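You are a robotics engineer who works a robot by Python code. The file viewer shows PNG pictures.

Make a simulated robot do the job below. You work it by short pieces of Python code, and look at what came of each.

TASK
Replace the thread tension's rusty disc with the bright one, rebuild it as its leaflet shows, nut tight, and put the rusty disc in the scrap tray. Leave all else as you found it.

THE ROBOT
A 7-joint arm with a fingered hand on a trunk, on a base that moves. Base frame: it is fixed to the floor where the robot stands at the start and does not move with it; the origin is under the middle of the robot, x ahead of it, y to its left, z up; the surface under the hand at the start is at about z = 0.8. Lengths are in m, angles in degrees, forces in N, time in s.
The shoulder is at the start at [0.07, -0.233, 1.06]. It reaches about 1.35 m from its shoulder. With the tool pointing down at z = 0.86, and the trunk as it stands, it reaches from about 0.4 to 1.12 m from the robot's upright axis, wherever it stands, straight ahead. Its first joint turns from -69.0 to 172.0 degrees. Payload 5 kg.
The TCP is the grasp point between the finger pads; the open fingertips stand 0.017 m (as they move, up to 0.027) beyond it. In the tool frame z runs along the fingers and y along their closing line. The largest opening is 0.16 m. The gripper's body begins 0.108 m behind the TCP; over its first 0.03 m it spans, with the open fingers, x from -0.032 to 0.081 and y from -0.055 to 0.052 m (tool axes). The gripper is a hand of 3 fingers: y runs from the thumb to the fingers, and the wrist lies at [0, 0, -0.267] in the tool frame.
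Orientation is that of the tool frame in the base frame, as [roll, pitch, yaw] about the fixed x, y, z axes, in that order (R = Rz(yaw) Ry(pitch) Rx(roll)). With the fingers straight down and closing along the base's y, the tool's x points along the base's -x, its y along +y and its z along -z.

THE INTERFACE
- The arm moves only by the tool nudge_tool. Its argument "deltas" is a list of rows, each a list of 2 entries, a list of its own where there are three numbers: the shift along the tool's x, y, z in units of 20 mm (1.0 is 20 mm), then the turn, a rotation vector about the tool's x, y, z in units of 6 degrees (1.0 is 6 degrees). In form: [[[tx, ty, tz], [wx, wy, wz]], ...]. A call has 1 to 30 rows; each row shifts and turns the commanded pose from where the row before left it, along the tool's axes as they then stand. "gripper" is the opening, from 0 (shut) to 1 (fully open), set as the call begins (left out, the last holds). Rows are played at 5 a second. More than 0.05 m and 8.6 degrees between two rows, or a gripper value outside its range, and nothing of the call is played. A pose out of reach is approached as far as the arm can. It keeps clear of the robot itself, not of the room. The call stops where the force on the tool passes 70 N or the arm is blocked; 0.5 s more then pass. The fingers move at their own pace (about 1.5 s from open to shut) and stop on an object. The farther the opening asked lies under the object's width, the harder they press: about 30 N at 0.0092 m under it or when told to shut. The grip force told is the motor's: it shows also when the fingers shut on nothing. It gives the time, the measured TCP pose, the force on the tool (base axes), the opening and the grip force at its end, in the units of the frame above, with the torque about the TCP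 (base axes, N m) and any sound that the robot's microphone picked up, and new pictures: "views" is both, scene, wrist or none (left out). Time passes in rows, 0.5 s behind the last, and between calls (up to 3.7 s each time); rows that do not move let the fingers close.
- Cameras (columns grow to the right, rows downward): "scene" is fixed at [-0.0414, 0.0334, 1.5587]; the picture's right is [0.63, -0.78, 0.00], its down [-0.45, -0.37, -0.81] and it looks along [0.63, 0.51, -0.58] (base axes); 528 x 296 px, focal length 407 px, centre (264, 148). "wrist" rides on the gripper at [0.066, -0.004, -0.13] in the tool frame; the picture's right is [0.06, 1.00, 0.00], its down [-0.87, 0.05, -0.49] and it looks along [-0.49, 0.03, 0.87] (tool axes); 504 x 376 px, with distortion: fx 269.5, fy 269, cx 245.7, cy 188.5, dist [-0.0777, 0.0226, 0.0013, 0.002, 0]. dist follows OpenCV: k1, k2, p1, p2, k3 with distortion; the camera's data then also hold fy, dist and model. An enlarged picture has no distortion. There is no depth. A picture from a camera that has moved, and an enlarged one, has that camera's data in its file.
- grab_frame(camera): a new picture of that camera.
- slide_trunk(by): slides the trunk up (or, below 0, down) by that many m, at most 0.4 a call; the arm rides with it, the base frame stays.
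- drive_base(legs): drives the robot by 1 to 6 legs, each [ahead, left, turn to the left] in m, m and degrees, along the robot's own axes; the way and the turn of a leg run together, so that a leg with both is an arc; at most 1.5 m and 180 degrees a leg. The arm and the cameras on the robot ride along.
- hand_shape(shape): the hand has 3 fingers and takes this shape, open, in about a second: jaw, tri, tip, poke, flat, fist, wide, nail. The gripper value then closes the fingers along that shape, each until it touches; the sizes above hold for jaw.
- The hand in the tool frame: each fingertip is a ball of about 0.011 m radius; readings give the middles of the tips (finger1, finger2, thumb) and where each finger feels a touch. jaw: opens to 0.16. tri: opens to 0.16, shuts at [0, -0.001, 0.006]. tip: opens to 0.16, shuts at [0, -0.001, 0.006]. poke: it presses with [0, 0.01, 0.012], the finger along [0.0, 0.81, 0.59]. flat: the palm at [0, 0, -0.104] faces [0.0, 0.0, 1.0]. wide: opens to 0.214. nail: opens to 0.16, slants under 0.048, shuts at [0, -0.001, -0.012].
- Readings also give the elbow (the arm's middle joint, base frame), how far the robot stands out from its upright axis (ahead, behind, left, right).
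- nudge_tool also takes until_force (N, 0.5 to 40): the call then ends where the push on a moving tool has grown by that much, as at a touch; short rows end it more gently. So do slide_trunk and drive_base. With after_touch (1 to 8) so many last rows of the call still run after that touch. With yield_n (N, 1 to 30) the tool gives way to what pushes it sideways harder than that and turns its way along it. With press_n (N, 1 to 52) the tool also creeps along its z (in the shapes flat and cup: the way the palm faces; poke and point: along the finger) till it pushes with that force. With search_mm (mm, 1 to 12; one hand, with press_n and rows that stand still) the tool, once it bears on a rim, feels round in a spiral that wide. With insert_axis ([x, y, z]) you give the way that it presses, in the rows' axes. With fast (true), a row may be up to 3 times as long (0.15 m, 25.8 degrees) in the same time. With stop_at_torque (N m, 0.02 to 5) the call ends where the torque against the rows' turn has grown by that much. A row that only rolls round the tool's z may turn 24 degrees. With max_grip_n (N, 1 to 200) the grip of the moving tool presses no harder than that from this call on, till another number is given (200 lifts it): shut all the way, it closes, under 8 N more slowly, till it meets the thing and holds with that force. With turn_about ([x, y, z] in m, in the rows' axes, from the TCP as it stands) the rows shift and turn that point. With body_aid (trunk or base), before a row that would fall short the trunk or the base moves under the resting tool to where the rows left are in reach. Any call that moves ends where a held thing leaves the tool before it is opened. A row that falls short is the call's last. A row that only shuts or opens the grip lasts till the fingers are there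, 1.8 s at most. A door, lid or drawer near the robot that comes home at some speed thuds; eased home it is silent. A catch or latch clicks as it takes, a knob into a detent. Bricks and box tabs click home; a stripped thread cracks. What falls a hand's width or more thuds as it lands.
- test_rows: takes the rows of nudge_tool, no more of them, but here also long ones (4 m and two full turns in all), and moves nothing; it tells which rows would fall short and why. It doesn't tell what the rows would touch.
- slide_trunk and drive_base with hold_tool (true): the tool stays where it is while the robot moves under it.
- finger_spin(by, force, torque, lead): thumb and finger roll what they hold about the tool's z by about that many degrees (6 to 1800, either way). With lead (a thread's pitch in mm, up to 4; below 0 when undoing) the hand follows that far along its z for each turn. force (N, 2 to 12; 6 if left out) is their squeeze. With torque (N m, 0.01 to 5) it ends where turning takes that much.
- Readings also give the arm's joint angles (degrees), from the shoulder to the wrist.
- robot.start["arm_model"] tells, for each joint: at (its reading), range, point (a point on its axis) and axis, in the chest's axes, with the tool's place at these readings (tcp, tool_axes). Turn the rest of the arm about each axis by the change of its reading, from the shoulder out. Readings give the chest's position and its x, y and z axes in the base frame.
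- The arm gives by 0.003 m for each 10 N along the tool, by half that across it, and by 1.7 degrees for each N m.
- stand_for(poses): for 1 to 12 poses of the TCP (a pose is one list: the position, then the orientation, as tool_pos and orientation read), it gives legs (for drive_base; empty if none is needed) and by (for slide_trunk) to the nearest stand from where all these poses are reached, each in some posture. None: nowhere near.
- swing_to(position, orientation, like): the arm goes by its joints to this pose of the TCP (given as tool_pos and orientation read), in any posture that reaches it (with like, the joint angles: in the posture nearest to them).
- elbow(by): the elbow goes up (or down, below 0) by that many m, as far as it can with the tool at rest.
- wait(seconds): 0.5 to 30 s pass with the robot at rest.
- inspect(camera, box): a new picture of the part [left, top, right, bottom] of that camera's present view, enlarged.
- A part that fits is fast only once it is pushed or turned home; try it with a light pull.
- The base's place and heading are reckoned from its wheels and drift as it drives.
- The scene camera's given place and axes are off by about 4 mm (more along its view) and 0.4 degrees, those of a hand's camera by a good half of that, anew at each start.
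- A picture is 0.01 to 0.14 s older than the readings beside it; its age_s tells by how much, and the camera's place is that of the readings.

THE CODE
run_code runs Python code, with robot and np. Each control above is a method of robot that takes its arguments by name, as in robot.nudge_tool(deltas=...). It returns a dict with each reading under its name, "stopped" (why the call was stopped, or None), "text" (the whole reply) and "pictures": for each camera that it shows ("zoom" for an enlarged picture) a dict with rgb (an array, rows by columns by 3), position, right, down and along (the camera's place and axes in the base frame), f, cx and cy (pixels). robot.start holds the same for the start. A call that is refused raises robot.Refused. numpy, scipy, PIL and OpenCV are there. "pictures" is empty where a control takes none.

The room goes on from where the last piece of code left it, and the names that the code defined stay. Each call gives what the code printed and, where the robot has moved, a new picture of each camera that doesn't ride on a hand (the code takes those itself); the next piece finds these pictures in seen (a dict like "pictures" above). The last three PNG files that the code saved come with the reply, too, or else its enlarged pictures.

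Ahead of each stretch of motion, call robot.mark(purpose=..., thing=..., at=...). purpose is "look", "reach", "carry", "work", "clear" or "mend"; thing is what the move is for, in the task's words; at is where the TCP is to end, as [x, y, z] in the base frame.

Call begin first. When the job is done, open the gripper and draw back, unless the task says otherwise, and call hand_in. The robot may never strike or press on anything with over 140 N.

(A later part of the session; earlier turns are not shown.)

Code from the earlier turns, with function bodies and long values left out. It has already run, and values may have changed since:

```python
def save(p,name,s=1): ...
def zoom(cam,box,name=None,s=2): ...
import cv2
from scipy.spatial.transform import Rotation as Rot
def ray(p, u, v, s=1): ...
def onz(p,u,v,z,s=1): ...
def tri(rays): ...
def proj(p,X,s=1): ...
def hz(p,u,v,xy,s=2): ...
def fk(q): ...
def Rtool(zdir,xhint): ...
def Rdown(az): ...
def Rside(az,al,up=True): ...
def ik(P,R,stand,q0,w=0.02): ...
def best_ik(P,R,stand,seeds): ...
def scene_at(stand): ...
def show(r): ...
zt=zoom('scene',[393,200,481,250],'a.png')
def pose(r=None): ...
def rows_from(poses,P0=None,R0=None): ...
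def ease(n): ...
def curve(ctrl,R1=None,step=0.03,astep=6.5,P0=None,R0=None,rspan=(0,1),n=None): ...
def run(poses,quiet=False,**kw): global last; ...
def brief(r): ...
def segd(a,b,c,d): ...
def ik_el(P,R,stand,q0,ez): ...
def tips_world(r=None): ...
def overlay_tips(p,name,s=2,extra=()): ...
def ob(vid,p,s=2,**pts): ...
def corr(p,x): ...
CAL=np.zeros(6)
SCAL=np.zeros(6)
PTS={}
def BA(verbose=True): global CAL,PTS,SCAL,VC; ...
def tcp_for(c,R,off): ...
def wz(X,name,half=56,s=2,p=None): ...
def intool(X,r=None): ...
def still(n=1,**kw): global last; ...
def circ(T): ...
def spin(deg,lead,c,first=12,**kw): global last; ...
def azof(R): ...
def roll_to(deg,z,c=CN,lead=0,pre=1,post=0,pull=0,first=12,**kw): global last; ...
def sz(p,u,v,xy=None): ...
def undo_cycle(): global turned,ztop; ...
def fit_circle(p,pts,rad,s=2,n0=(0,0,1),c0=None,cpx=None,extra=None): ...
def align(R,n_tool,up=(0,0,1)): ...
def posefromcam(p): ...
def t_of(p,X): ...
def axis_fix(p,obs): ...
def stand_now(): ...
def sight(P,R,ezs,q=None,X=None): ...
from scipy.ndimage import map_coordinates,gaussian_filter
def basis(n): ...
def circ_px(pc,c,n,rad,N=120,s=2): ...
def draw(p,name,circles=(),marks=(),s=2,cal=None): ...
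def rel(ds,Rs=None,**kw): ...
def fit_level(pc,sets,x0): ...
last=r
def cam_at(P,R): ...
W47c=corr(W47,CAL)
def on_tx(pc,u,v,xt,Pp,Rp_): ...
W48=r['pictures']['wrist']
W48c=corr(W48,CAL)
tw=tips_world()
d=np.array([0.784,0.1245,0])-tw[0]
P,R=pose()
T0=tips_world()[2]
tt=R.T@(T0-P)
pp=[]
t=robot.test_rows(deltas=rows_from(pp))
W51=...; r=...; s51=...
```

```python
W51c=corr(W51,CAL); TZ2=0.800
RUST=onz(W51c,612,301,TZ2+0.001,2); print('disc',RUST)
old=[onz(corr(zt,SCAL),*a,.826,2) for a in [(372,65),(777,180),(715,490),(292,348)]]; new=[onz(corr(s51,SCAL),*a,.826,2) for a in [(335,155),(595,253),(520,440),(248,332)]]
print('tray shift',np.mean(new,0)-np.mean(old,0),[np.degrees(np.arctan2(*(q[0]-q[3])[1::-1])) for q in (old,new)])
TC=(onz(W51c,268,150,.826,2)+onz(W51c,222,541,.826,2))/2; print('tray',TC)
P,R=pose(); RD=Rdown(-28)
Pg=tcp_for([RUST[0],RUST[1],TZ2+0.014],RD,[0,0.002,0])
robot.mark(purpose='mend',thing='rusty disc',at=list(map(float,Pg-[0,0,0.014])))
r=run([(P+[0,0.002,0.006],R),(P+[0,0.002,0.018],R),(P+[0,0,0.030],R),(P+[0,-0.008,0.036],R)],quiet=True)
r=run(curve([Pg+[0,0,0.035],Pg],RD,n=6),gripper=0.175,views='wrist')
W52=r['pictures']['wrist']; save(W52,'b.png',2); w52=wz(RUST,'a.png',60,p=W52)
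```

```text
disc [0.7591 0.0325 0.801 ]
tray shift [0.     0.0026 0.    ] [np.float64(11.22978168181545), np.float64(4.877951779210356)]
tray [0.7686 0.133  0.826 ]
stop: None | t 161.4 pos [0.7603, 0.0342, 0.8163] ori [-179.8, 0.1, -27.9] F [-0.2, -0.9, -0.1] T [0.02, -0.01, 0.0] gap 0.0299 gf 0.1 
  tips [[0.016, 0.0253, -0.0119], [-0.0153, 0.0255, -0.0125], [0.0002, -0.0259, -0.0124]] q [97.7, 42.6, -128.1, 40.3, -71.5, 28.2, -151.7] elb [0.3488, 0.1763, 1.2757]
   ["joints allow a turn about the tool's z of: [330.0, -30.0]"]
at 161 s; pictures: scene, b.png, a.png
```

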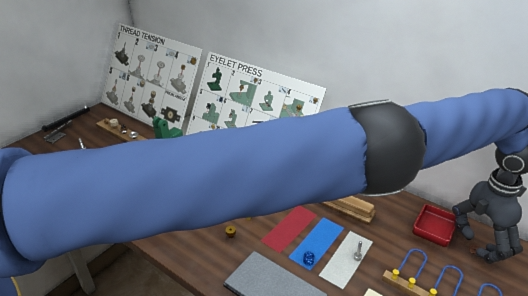

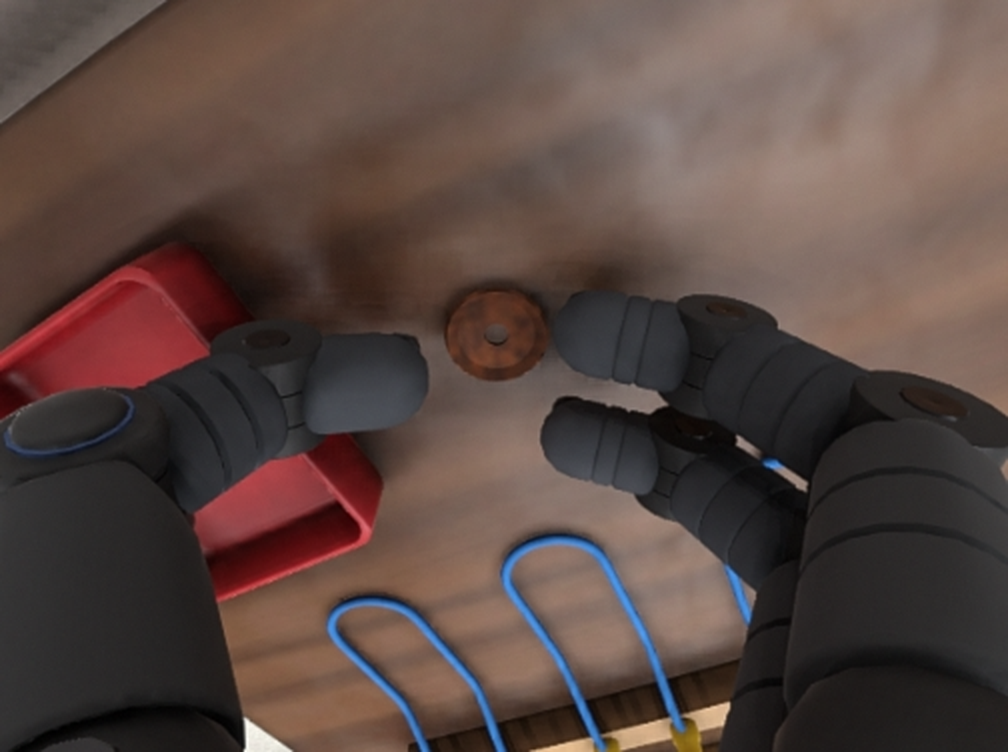

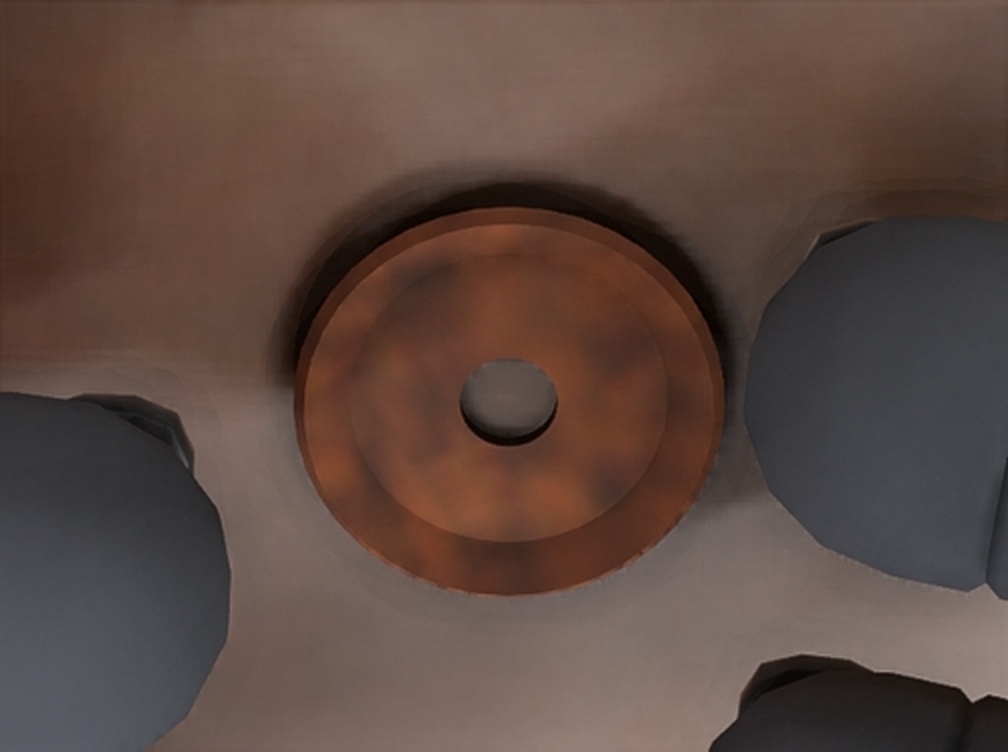

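```python
c,n,e=fit_circle(corr(w52,CAL),[(510,207),(360,262),(295,405),(355,538),(510,596),(665,538),(724,405),(660,262)],0.01467,c0=RUST); tc=t_of(w52,c); print(c,n,tc)
P,R=pose(); d=R@np.array([tc[0],tc[1]-0.002,0]); d[2]=0; print(d)
r=rel([d+[0,0,-0.004],d+[0,0,-0.008]]+[d+[0,0,-0.008-0.002*i] for i in range(1,8)],until_force=2.5)
r=still(4,gripper=0.0,max_grip_n=5,press_n=3)
w53=wz(RUST,'a.png',75)
```

```text
[0.7582 0.0325 0.8044] [0.0025 0.0046 1.    ] [0.0013 0.0021 0.0099]
[ 0.0011 -0.0007  0.    ]
stop: stopped in row 9: the force on the tool changed by as much as was asked; the commanded pose now lies on the row's line, as far along as the tool got | t 163.6 pos [0.7615, 0.0334, 0.7986] ori [-179.8, 0.1, -27.8] F [0.0, 0.5, -0.9] T [0.01, 0.02, 0.01] gap 0.0279 gf 3.3 
  tips [[0.0152, 0.0241, -0.0119], [-0.0144, 0.0245, -0.012], [0.0002, -0.0259, -0.0124]] q [96.1, 42.0, -128.1, 38.9, -70.4, 28.8, -151.8] elb [0.3548, 0.1804, 1.2601]
   ["joints allow a turn about the tool's z of: [340.0, -30.0]", "stopped in row 9: the force on the tool changed by as much as was asked; the commanded pose now lies on the row's line, as far along as the tool got"]
stop: None | t 165.2 pos [0.7618, 0.0334, 0.7991] ori [-179.8, 0.1, -27.9] F [-0.5, 1.3, 1.8] T [0.04, 0.01, 0.01] gap 0.0129 gf 3.9 
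  tips [[0.015, 0.0135, -0.0104], [-0.0152, 0.0168, -0.0104], [0.0002, -0.0199, -0.0133]] q [96.0, 41.9, -128.1, 38.6, -70.4, 29.0, -151.8] elb [0.3548, 0.1835, 1.2613]
   ['mean force: [-0.34, 0.01, 1.95]', 'touch: [[0.0087, 0.009, -0.0032], [-0.0099, 0.0104, -0.0024], [-0.0026, -0.0127, -0.0037]]', "joints allow a turn about the tool's z of: [340.0, -30.0]"]
at 165 s; pictures: scene, a.png
```

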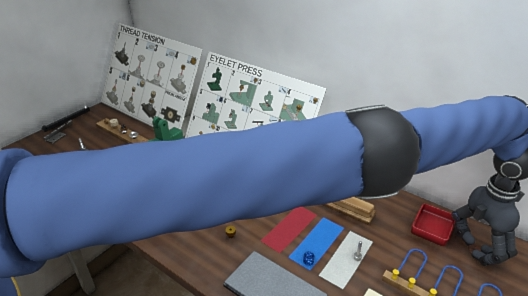

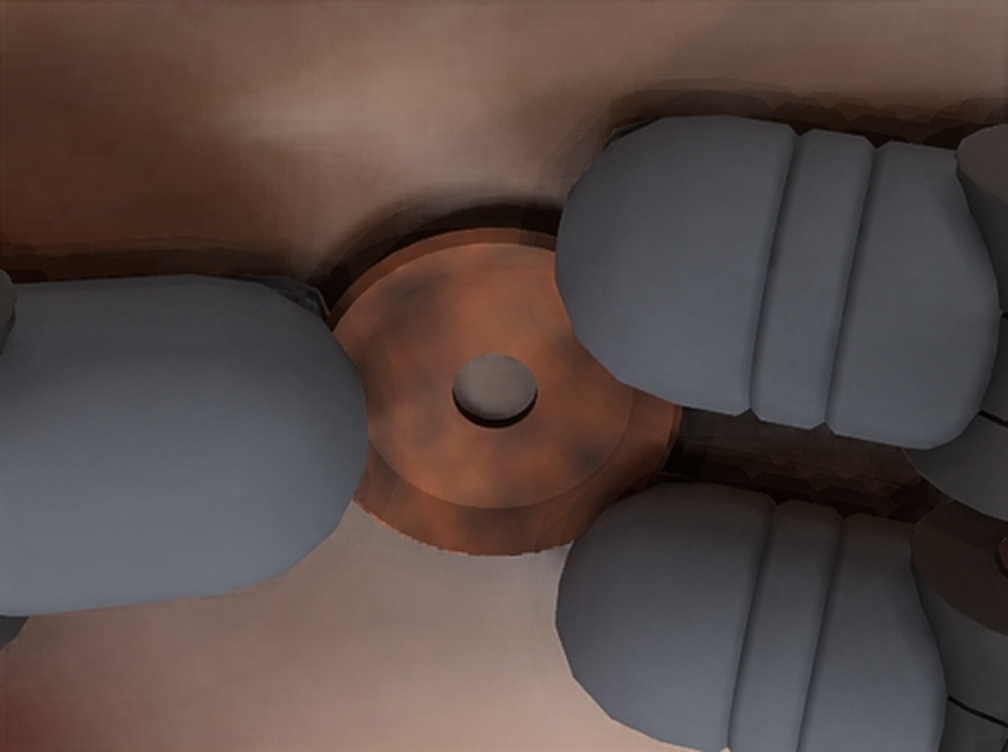

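```python
P,R=pose(); Pt=np.array([TC[0]-0.001,TC[1],0.840])
robot.mark(purpose='mend',thing='rusty disc',at=list(map(float,Pt)))
pp=[(P+[0,0,0.004],R),(P+[0,0,0.012],R)]+curve([P+[0,0,0.06],Pt+[0,-0.03,0.03],Pt],Rdown(-15),n=8,P0=P+[0,0,0.012],R0=R)
r=run(pp,views='wrist'); W54=r['pictures']['wrist']; save(W54,'b.png',2); s54=zoom('scene',[400,185,500,260],'a.png')
```

```text
stop: None | t 168.3 pos [0.7679, 0.1333, 0.8403] ori [-179.9, 0.0, -15.0] F [0.3, 0.0, -0.1] T [0.0, -0.01, 0.0] gap 0.0129 gf 3.6 
  tips [[0.015, 0.0142, -0.0121], [-0.0144, 0.0168, -0.0119], [-0.0002, -0.0212, -0.0126]] q [102.3, 43.2, -126.4, 54.6, -71.6, 22.9, -152.7] elb [0.3445, 0.1746, 1.3074]
   ['touch: [[0.009, 0.0077, -0.003], [-0.0091, 0.0097, -0.0031], [-0.0022, -0.0129, -0.0032]]', "joints allow a turn about the tool's z of: [330.0, -30.0]"]
at 168 s; pictures: scene, b.png, a.png
```

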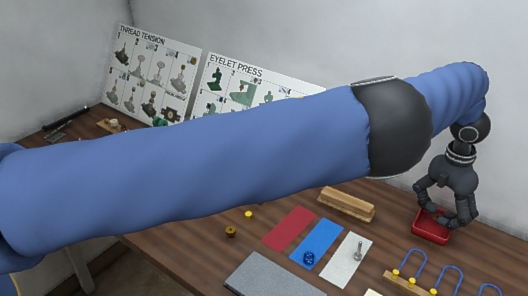

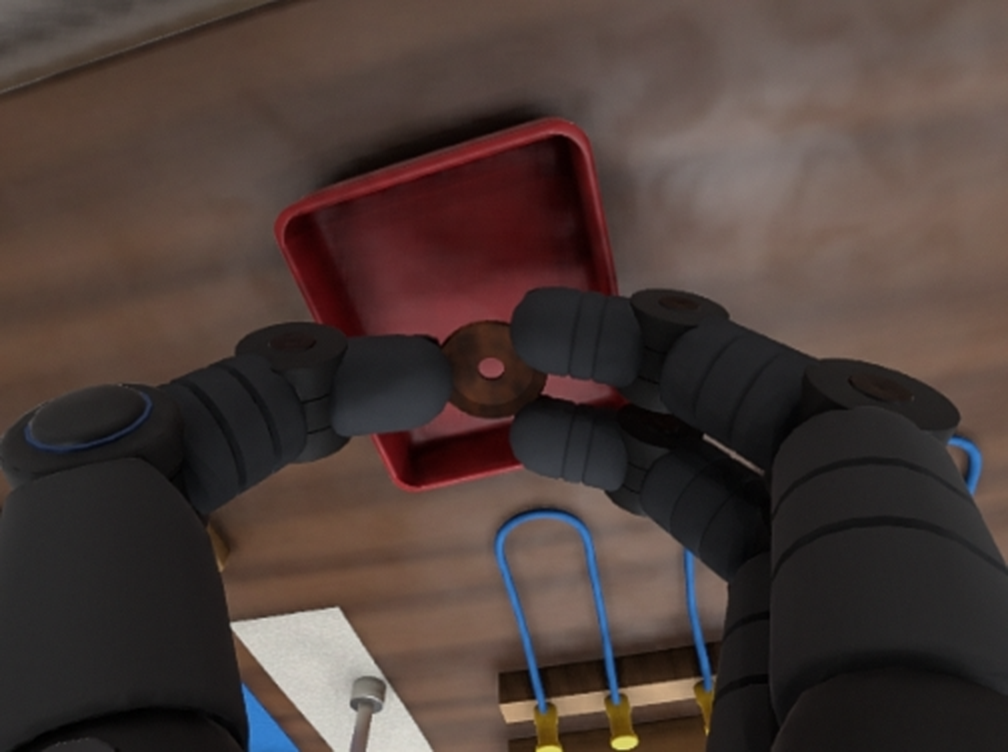

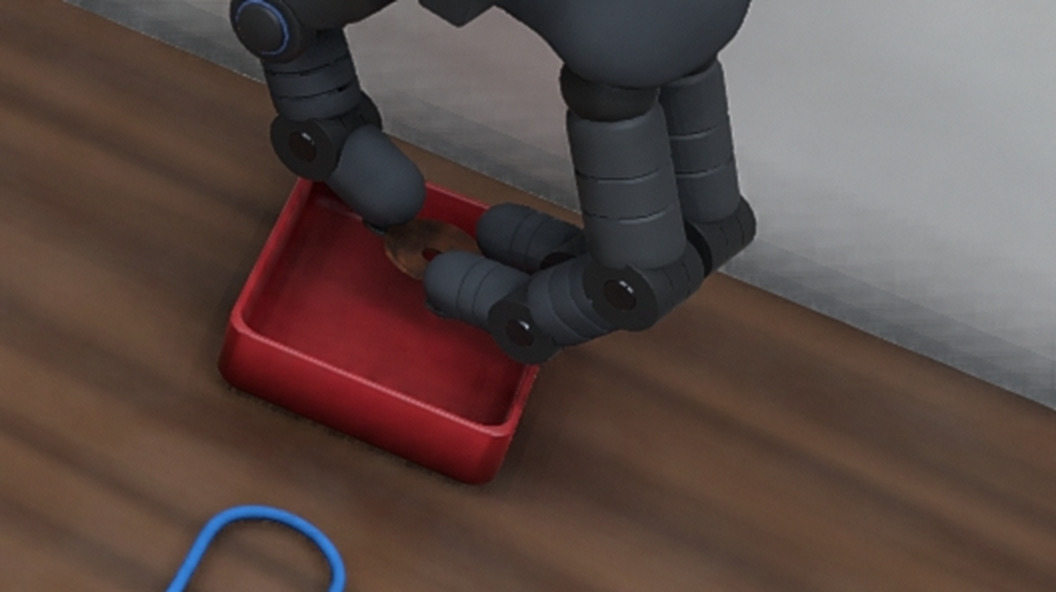

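```python
W54c=corr(W54,CAL); TC=(onz(W54c,578,122,.826,2)+onz(W54c,400,489,.826,2))/2; P,R=pose(); print(TC,P)
d=TC-P; d[2]=0; d[:2]=np.clip(d[:2],-0.005,0.005)
r=rel([d*s+np.array([0,0,-0.015])*s for s in ease(4)],until_force=2.5)
r=still(2,gripper=0.14,views='wrist'); save(r['pictures']['wrist'],'b.png',2); s55=zoom('scene',[400,185,500,260],'a.png')
```

```text
[0.7668 0.1377 0.826 ] [0.7679 0.1333 0.8403]
stop: None | t 170.0 pos [0.7668, 0.1378, 0.8228] ori [-179.9, 0.1, -15.0] F [0.3, 0.2, -0.4] T [0.02, -0.02, 0.02] gap 0.0129 gf 3.7 
  tips [[0.015, 0.0142, -0.0121], [-0.0144, 0.0168, -0.0119], [-0.0002, -0.0212, -0.0126]] q [101.3, 43.4, -126.0, 55.4, -70.6, 22.2, -151.8] elb [0.3434, 0.1751, 1.302]
   ['touch: [[0.0091, 0.0079, -0.0034], [-0.0082, 0.0104, -0.0028], [-0.002, -0.013, -0.0032]]', "joints allow a turn about the tool's z of: [330.0, -30.0]"]
stop: None | t 171.2 pos [0.7668, 0.1379, 0.8229] ori [-179.9, 0.0, -15.0] F [0.5, 1.4, 0.8] T [0.01, 0.01, 0.0] gap 0.0202 gf 0.0 
  tips [[0.015, 0.0213, -0.011], [-0.0148, 0.0224, -0.0113], [-0.0008, -0.0235, -0.0134]] q [101.3, 43.4, -126.0, 55.4, -70.6, 22.2, -151.8] elb [0.3434, 0.1751, 1.302]
   ['mean force: [0.28, 0.21, 0.08]', "joints allow a turn about the tool's z of: [330.0, -30.0]"]
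at 171 s; pictures: scene, b.png, a.png
```

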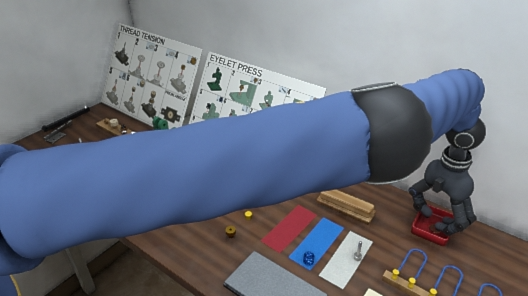

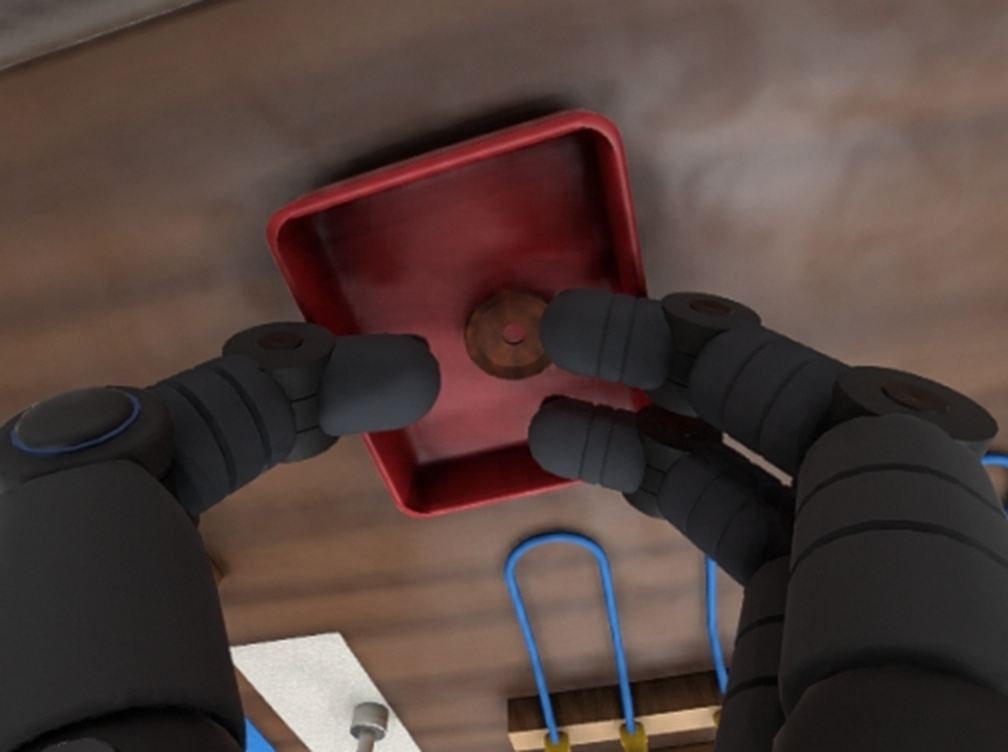

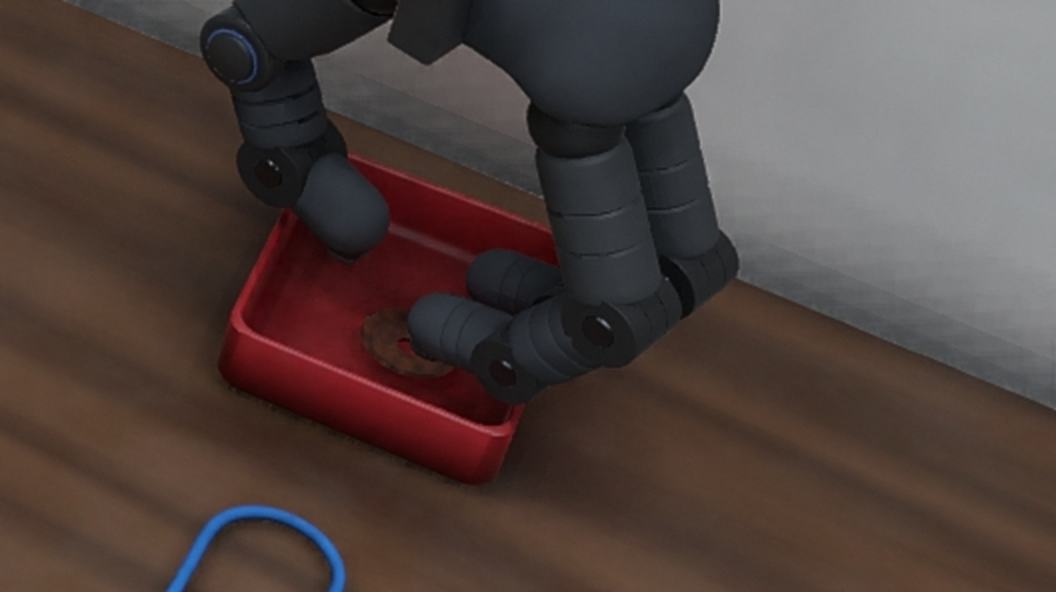

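```python
P,R=pose()
robot.mark(purpose='clear',thing='rusty disc',at=list(map(float,P+[0,0,0.04])))
r=rel([[0,0,0.005],[0,0,0.018],[-0.002,0,0.04]],quiet=True)
RF=Rdown(74.5); CF=np.array([0.0076,-0.0002,-0.0124])
Pf=tcp_for([*PTS['p4'][:2],0.8258],RF,CF); Ph=Pf+[0,0,0.030]
robot.mark(purpose='reach',thing='bright disc',at=list(map(float,Pf)))
P,R=pose()
pp=curve([[0.66,0.2,1.03],[0.40,0.50,1.08],[0.40,0.85,1.12],[0.47,1.02,1.12],Ph+[0,0,0.15],Ph],RF,n=30)
for p_,_ in pp[::2]: print(p_)
print(max(np.linalg.norm(np.array(r_[0]))*0.02 for r_ in rows_from(pp)))
t=robot.test_rows(deltas=rows_from(pp)); print(t['text'])
```

```text
[0.7533 0.145  0.8804]
[0.7225 0.1701 0.9156]
[0.6834 0.2099 0.9501]
[0.6394 0.2645 0.9819]
[0.5941 0.3329 1.0104]
[0.5512 0.4134 1.035 ]
[0.5139 0.5037 1.0554]
[0.4849 0.6009 1.0709]
[0.4666 0.7014 1.0803]
[0.461 0.801 1.081]
[0.4693 0.8941 1.0686]
[0.491  0.9706 1.0352]
[0.5169 1.0152 0.979 ]
[0.5336 1.0306 0.9177]
[0.5401 1.0338 0.8651]
0.051486114829165375
every row is in reach
fingertips at the last pose, as now bent (base frame): [[0.565, 1.043, 0.85], [0.558, 1.013, 0.85], [0.517, 1.04, 0.852]]
at 172 s; pictures: scene
```

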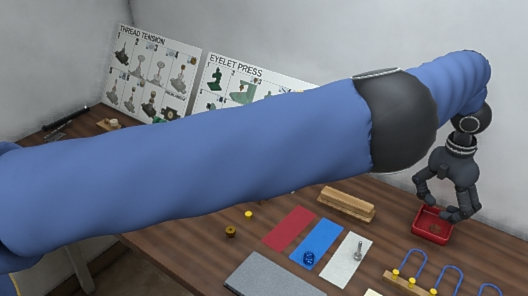

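```python
def ease(n,wgt=0.4):
    s=np.arange(1,n+1)/n; return (1-wgt)*s+wgt*(0.5-0.5*np.cos(np.pi*s))
pp=curve([[0.66,0.2,1.03],[0.40,0.50,1.08],[0.40,0.85,1.12],[0.47,1.02,1.12],Ph+[0,0,0.15],Ph+[0,0,0.012]],RF,n=30)
mx=max(np.linalg.norm(np.array(r_[0]))*0.02 for r_ in rows_from(pp)); print(mx)
r=run(pp,gripper=0.215,views='wrist')
W56=r['pictures']['wrist']; save(W56,'c.png',2); w56=wz(PTS['rim4'],'b.png',75,p=W56); s56=zoom('scene',[110,118,154,146],'a.png')
```

```text
0.04880360657850202
stop: None | t 179.2 pos [0.5394, 1.036, 0.8516] ori [179.8, 0.3, 74.4] F [0.1, -0.2, 0.8] T [0.01, -0.02, 0.01] gap 0.0327 gf 0.1 
  tips [[0.015, 0.0275, -0.0113], [-0.015, 0.028, -0.0106], [0.0, -0.0285, -0.0132]] q [111.3, -10.1, -121.0, 88.6, -55.9, 21.4, -155.1] elb [0.4369, 0.6662, 1.4192]
   ["joints allow a turn about the tool's z of: [340.0, -30.0]"]
at 179 s; pictures: scene, c.png, b.png, a.png
```

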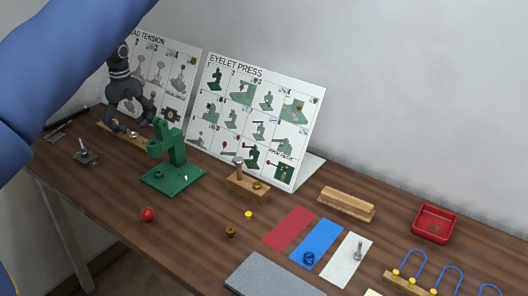

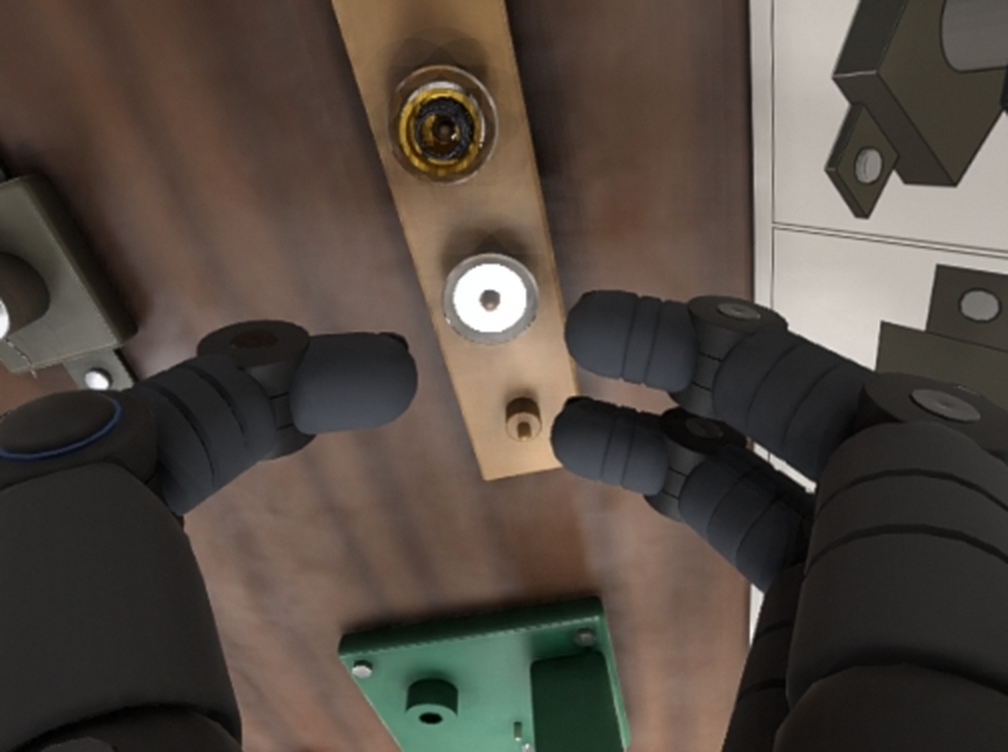

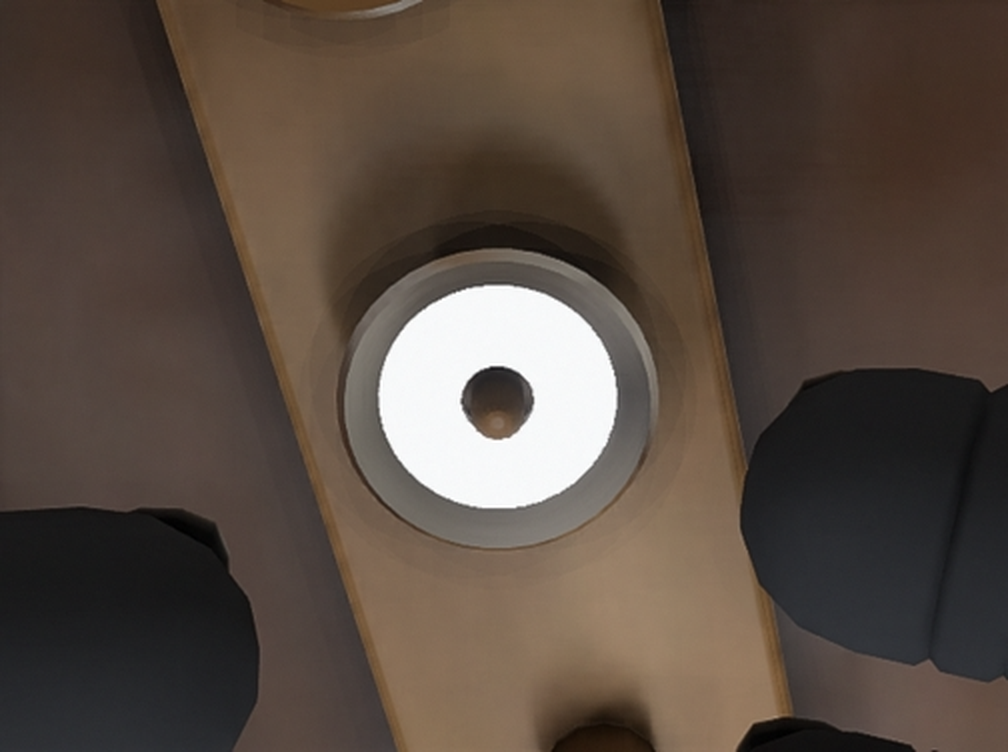

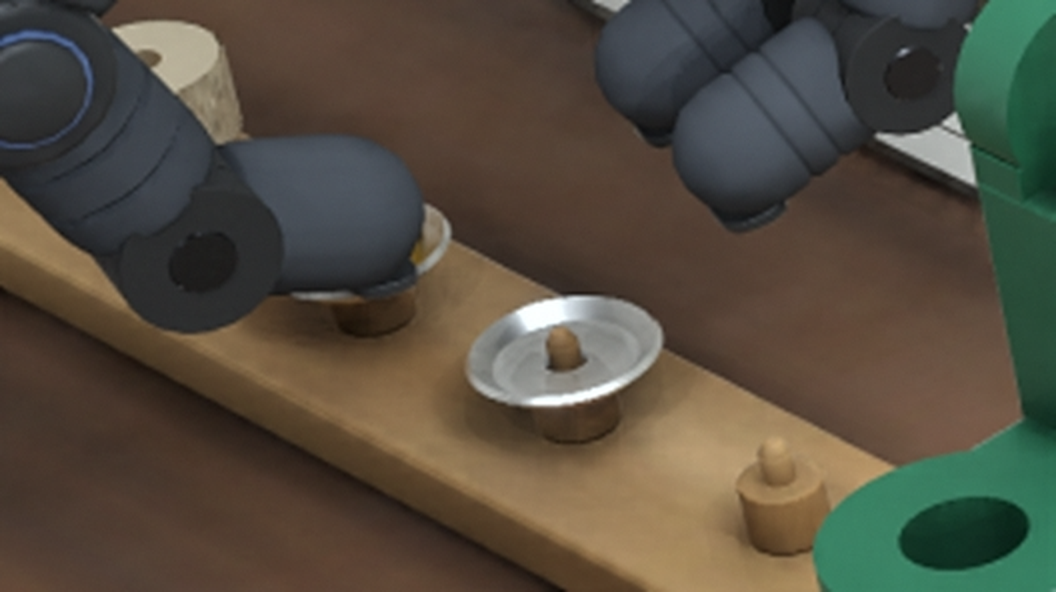

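```python
GOAL=(pp[-1][0].copy(),pp[-1][1].copy()); print(GOAL[0])
c,n,e=fit_circle(corr(w56,CAL),[(497,248),(385,290),(337,398),(382,505),(497,549),(612,506),(658,398),(610,290)],0.01467,c0=PTS['rim4']); print(c,n,e,t_of(w56,c),posefromcam(w56)[0])
def go(poses,**kw):
    global last,GOAL
    r=robot.nudge_tool(deltas=rows_from(poses,*GOAL),**kw); last=r; brief(r)
    GOAL=(np.array(poses[-1][0]),poses[-1][1]) if not r['stopped'] else pose()
    return r
def gocurve(ctrl,R1=None,**kw): return curve(ctrl,R1,P0=GOAL[0],R0=GOAL[1],**kw)
def gorel(ds,**kw):
    P,R=GOAL; return go([(P+np.array(d),R) for d in ds],**kw)
Pf=tcp_for([c[0],c[1],0.8258],RF,CF)
r=go(gocurve([Pf+[0,0,0.004]],RF,n=6))
w57=wz(PTS['rim4'],'b.png',75); s57=zoom('scene',[110,118,154,146],'a.png'); print(Pf)
```

```text
[0.5407 1.0339 0.8554]
[0.5416 1.0402 0.828 ] [-0.0011 -0.0029  1.    ] 0.5816653501094851 [ 0.0067 -0.0002  0.0236] [0.5399 1.0339 0.8516]
stop: None | t 180.8 pos [0.5395, 1.0329, 0.8136] ori [179.8, 0.3, 74.4] F [0.0, 1.1, -0.7] T [-0.04, 0.0, 0.01] gap 0.0327 gf 0.1 
  tips [[0.015, 0.0275, -0.0113], [-0.015, 0.028, -0.0106], [0.0, -0.0285, -0.0132]] q [108.7, -10.6, -122.7, 88.1, -54.7, 19.2, -155.2] elb [0.4412, 0.669, 1.3921]
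   ["joints allow a turn about the tool's z of: [340.0, -30.0]"]
[0.5398 1.0328 0.8134]
at 181 s; pictures: scene, b.png, a.png
```

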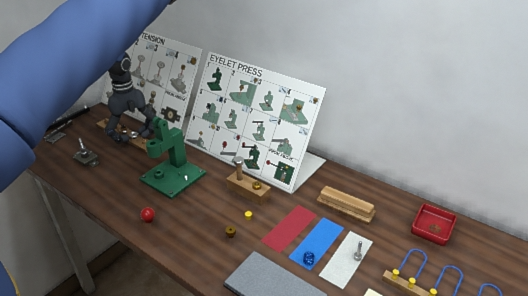

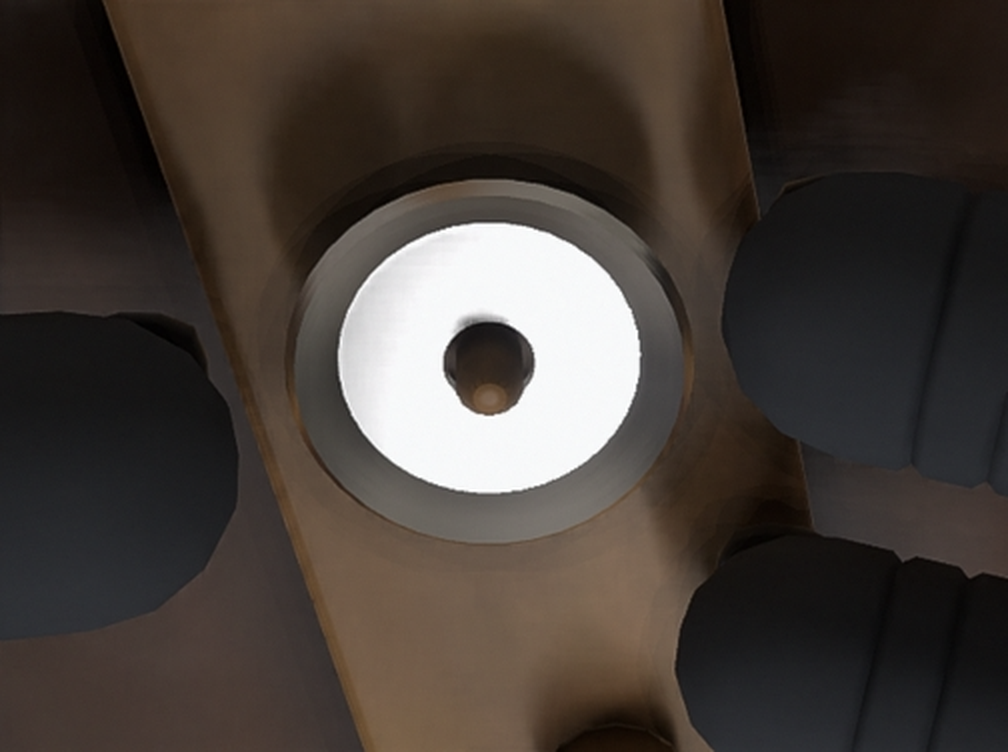

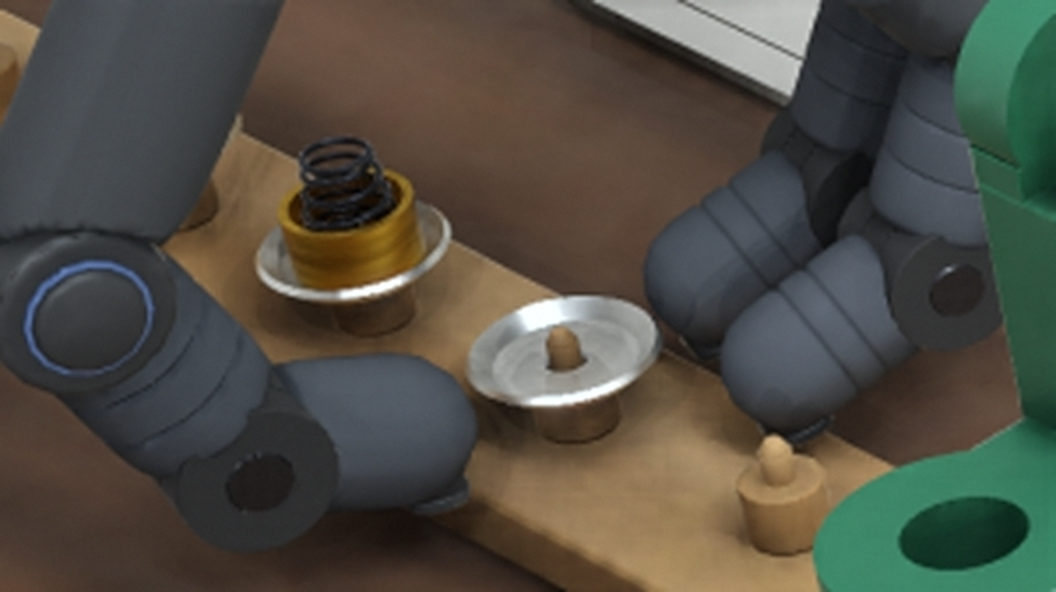

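```python
def refine(p,c,n,rad,win=5,mask=None,sign=0,fixn=False,iters=3):
    pc=corr(p,CAL); im=gaussian_filter(cv2.resize(p['rgb'].astype('float32'),None,fx=2,fy=2,interpolation=cv2.INTER_CUBIC),(1,1,0))
    for it in range(iters):
        U=circ_px(pc,c,n,rad,90); T=np.roll(U,-1,0)-np.roll(U,1,0); Nn=np.c_[T[:,1],-T[:,0]]; Nn/=np.linalg.norm(Nn,axis=1)[:,None]; pts=[]
        for u,nn in zip(U,Nn):
            if mask is not None and not mask(*u): continue
            ts=np.arange(-win,win+.01,.25); X=u+ts[:,None]*nn
            pr=np.array([map_coordinates(im[:,:,k],[X[:,1],X[:,0]],order=1) for k in range(3)]); g=np.linalg.norm(np.gradient(pr,axis=1),axis=0); i=g.argmax()
            if 0<i<len(ts)-1 and g[i]>0.5: pts.append(tuple(X[i]))
        c,n,e=fit_circle(pc,pts,rad,n0=n,c0=c)
        keep=[q for q in pts if abs(np.linalg.norm((lambda o,d:o+d*((c-o)@n)/(d@n))(*ray(pc,*q,2))-c)-rad)<max(1.5*e,0.5)*1e-4]
        c,n,e=fit_circle(pc,keep,rad,n0=n,c0=c); win=max(3,win-1)
    return c,n,e,len(keep)
c,n,e=fit_circle(corr(w57,CAL),[(490,179),(345,232),(286,365),(340,490),(490,545),(636,492),(693,365),(636,232)],0.01467,c0=PTS['rim4']); print(c,n,e,t_of(w57,c))
c,n,e,k=refine(w57,c,n,0.01467); print(c,n,e,k,t_of(w57,c),posefromcam(w57)[0])
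print('scene',tri([ray(corr(w57,CAL),489,399,2),ray(corr(s57,SCAL),561,329,2)]),PTS['p4'])
X=tri([ray(corr(w57,CAL),490,360,2),ray(corr(s57,SCAL),566,351,2)]); print(X,t_of(w57,X[0]))
for nm,(u,v) in dict(thumb=(410,418),f2=(787,365)).items():
    i={'thumb':2,'f2':1}[nm]; print(nm,proj(corr(s57,SCAL),tips_world()[i],2),(u,v))
overlay_tips(corr(w57,CAL),'b.png',extra=[c])
```

```text
[0.5417 1.0423 0.826 ] [0.0053 0.0119 0.9999] 0.8091661982673511 [ 0.009   0.0006 -0.0137]
[0.5416 1.0423 0.8259] [ 0.0054 -0.0118  0.9999] 0.3366168140508466 73 [ 0.0091  0.0005 -0.0136] [0.5387 1.0336 0.8123]
scene (array([0.5421, 1.0419, 0.8298]), [0.0006058528034431917, 0.0006058528034431546]) [0.5425 1.0413 0.8298]
(array([0.5424, 1.0426, 0.8252]), [0.0006793036144714361, 0.0006793036144712287]) [ 0.0095  0.0013 -0.013 ]
thumb [402.3605 437.6925] (410, 418)
f2 [797.2456 372.8287] (787, 365)
at 181 s; pictures: b.png
```

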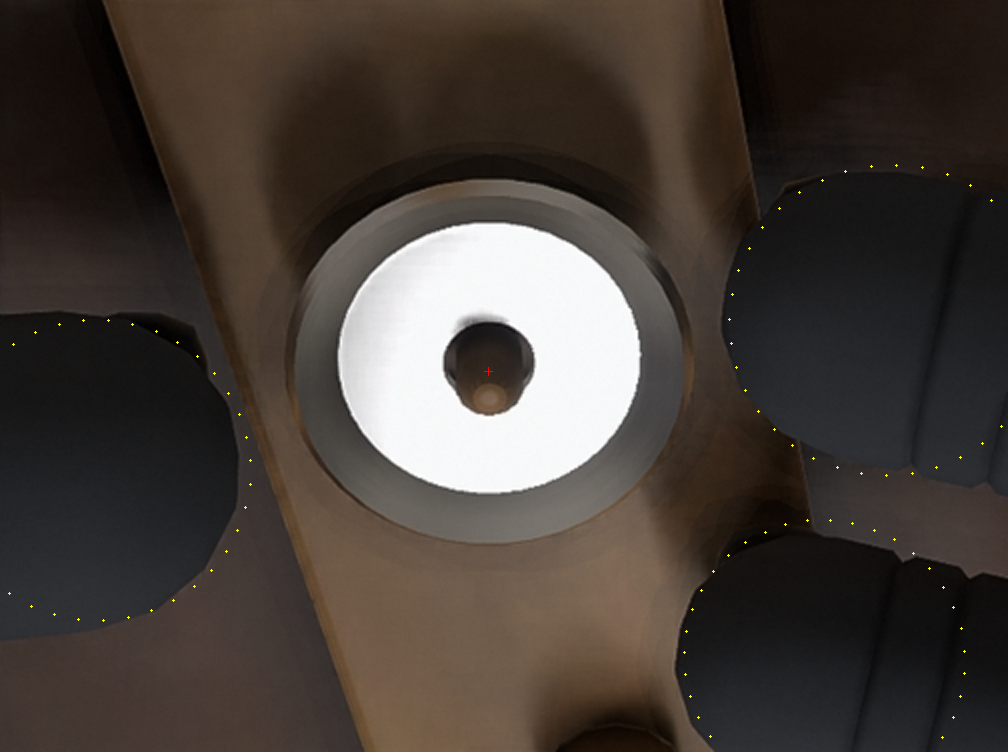

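```python
P,R=pose(); R1=R@Rot.from_euler('x',-1.3,degrees=True).as_matrix()
cT=np.array([0.0091,0.0005,-0.0136]); want=np.array([0.0076,-0.0002,-0.0123])
P1=P+R@cT-R1@want
r=run([(P1,R1)])
r=still(3,gripper=0.11,max_grip_n=3)
w58=wz(PTS['rim4'],'b.png',75); s58=zoom('scene',[110,118,154,146],'a.png')
```

```text
stop: None | t 181.3 pos [0.5405, 1.0333, 0.8148] ori [178.9, 0.2, 74.4] F [-0.3, 0.6, 0.4] T [-0.03, -0.02, 0.0] gap 0.0327 gf 0.0 
  tips [[0.015, 0.0275, -0.0113], [-0.015, 0.028, -0.0106], [0.0, -0.0285, -0.0132]] q [108.9, -10.8, -122.7, 88.3, -54.8, 18.3, -154.7] elb [0.4396, 0.6718, 1.3944]
   ["joints allow a turn about the tool's z of: [340.0, -30.0]"]
stop: None | t 182.6 pos [0.5405, 1.0333, 0.815] ori [178.8, 0.2, 74.4] F [0.4, 1.1, 1.4] T [0.02, -0.01, -0.02] gap 0.0227 gf 3.3 
  tips [[0.0155, 0.0216, -0.0112], [-0.0152, 0.0203, -0.012], [0.0, -0.0241, -0.0132]] q [108.9, -10.8, -122.7, 88.3, -54.8, 18.3, -154.7] elb [0.4396, 0.6718, 1.3944]
   ['mean force: [-0.07, 0.13, 0.08]', 'touch: [[0.0119, 0.0125, -0.0101], -, [0.0022, -0.015, -0.0102]]', "joints allow a turn about the tool's z of: [340.0, -30.0]"]
at 183 s; pictures: scene, b.png, a.png
```

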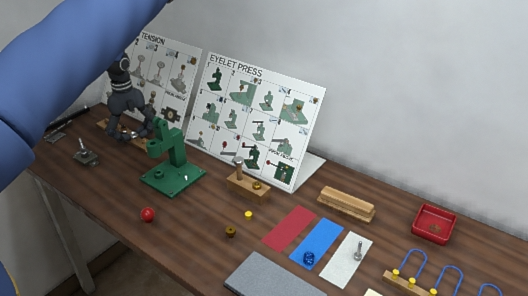

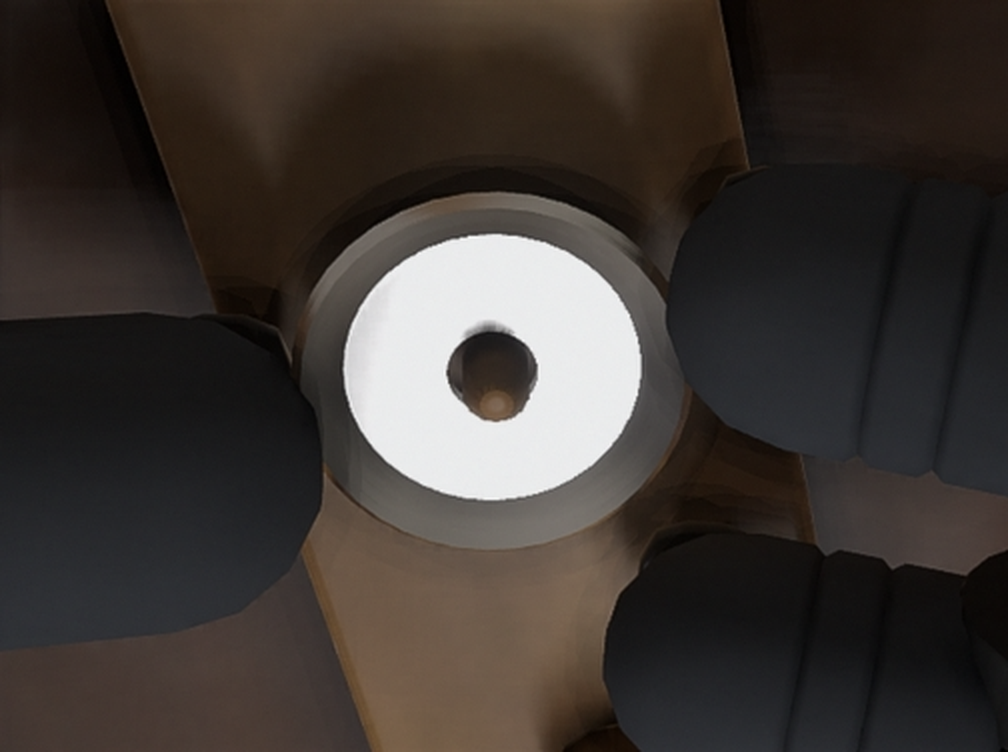

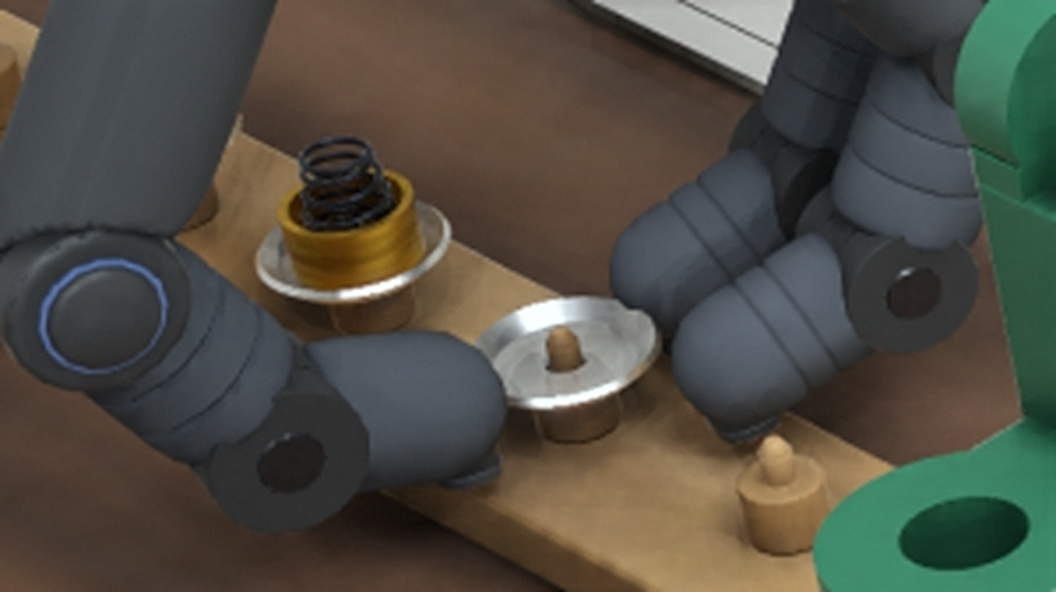

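```python
m=lambda u,v: 345<u<655
c,n,e=fit_circle(corr(w58,CAL),[(493,191),(400,210),(335,258),(590,212),(650,262),(682,410),(640,492),(570,538),(490,549),(410,535),(345,492)],0.01467,c0=PTS['rim4'])
c,n,e,k=refine(w58,c,n,0.01467,mask=lambda u,v:(335<u<655) or (u>600 and v>400)); print(c,n,e,k,t_of(w58,c),posefromcam(w58)[0],posefromcam(w58)[1].T@n)
```

```text
[0.5417 1.0415 0.8258] [-0.0059 -0.0127  0.9999] 0.3870264053908935 49 [ 0.0074 -0.0006 -0.0124] [0.5405 1.0342 0.8134] [-0.0154  0.0185 -0.9997]
at 183 s; pictures: none, as the robot has not moved
```

```python
r=rel([[0,0,0],[0,0,-0.0019]],gripper=0.18)
r=still(3,gripper=0.11,max_grip_n=3)
w59=wz(PTS['rim4'],'b.png',75); s59=zoom('scene',[110,118,154,146],'a.png')
```

```text
stop: None | t 184.1 pos [0.5412, 1.0334, 0.8117] ori [178.8, 0.2, 74.4] F [-0.1, -0.5, 0.7] T [-0.02, 0.02, 0.0] gap 0.029 gf 0.0 
  tips [[0.0148, 0.0253, -0.0124], [-0.0152, 0.0238, -0.0119], [0.0003, -0.0261, -0.0132]] q [108.8, -10.8, -122.8, 88.3, -54.7, 18.1, -154.8] elb [0.4422, 0.6725, 1.3896]
   ["joints allow a turn about the tool's z of: [340.0, -30.0]"]
stop: None | t 185.1 pos [0.5414, 1.0337, 0.8115] ori [178.8, 0.2, 74.4] F [-0.6, -0.7, -0.5] T [0.0, -0.01, 0.01] gap 0.0241 gf 3.0 
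  tips [[0.0154, 0.0208, -0.0125], [-0.0146, 0.0205, -0.0126], [-0.0003, -0.0234, -0.0126]] q [108.8, -10.8, -122.8, 88.2, -54.7, 18.2, -154.8] elb [0.4422, 0.6725, 1.3896]
   ['mean force: [-0.62, 0.07, 0.18]', 'touch: [[0.0127, 0.013, -0.0115], -, [0.0023, -0.014, -0.0134]]', "joints allow a turn about the tool's z of: [340.0, -30.0]"]
at 185 s; pictures: scene, b.png, a.png
```

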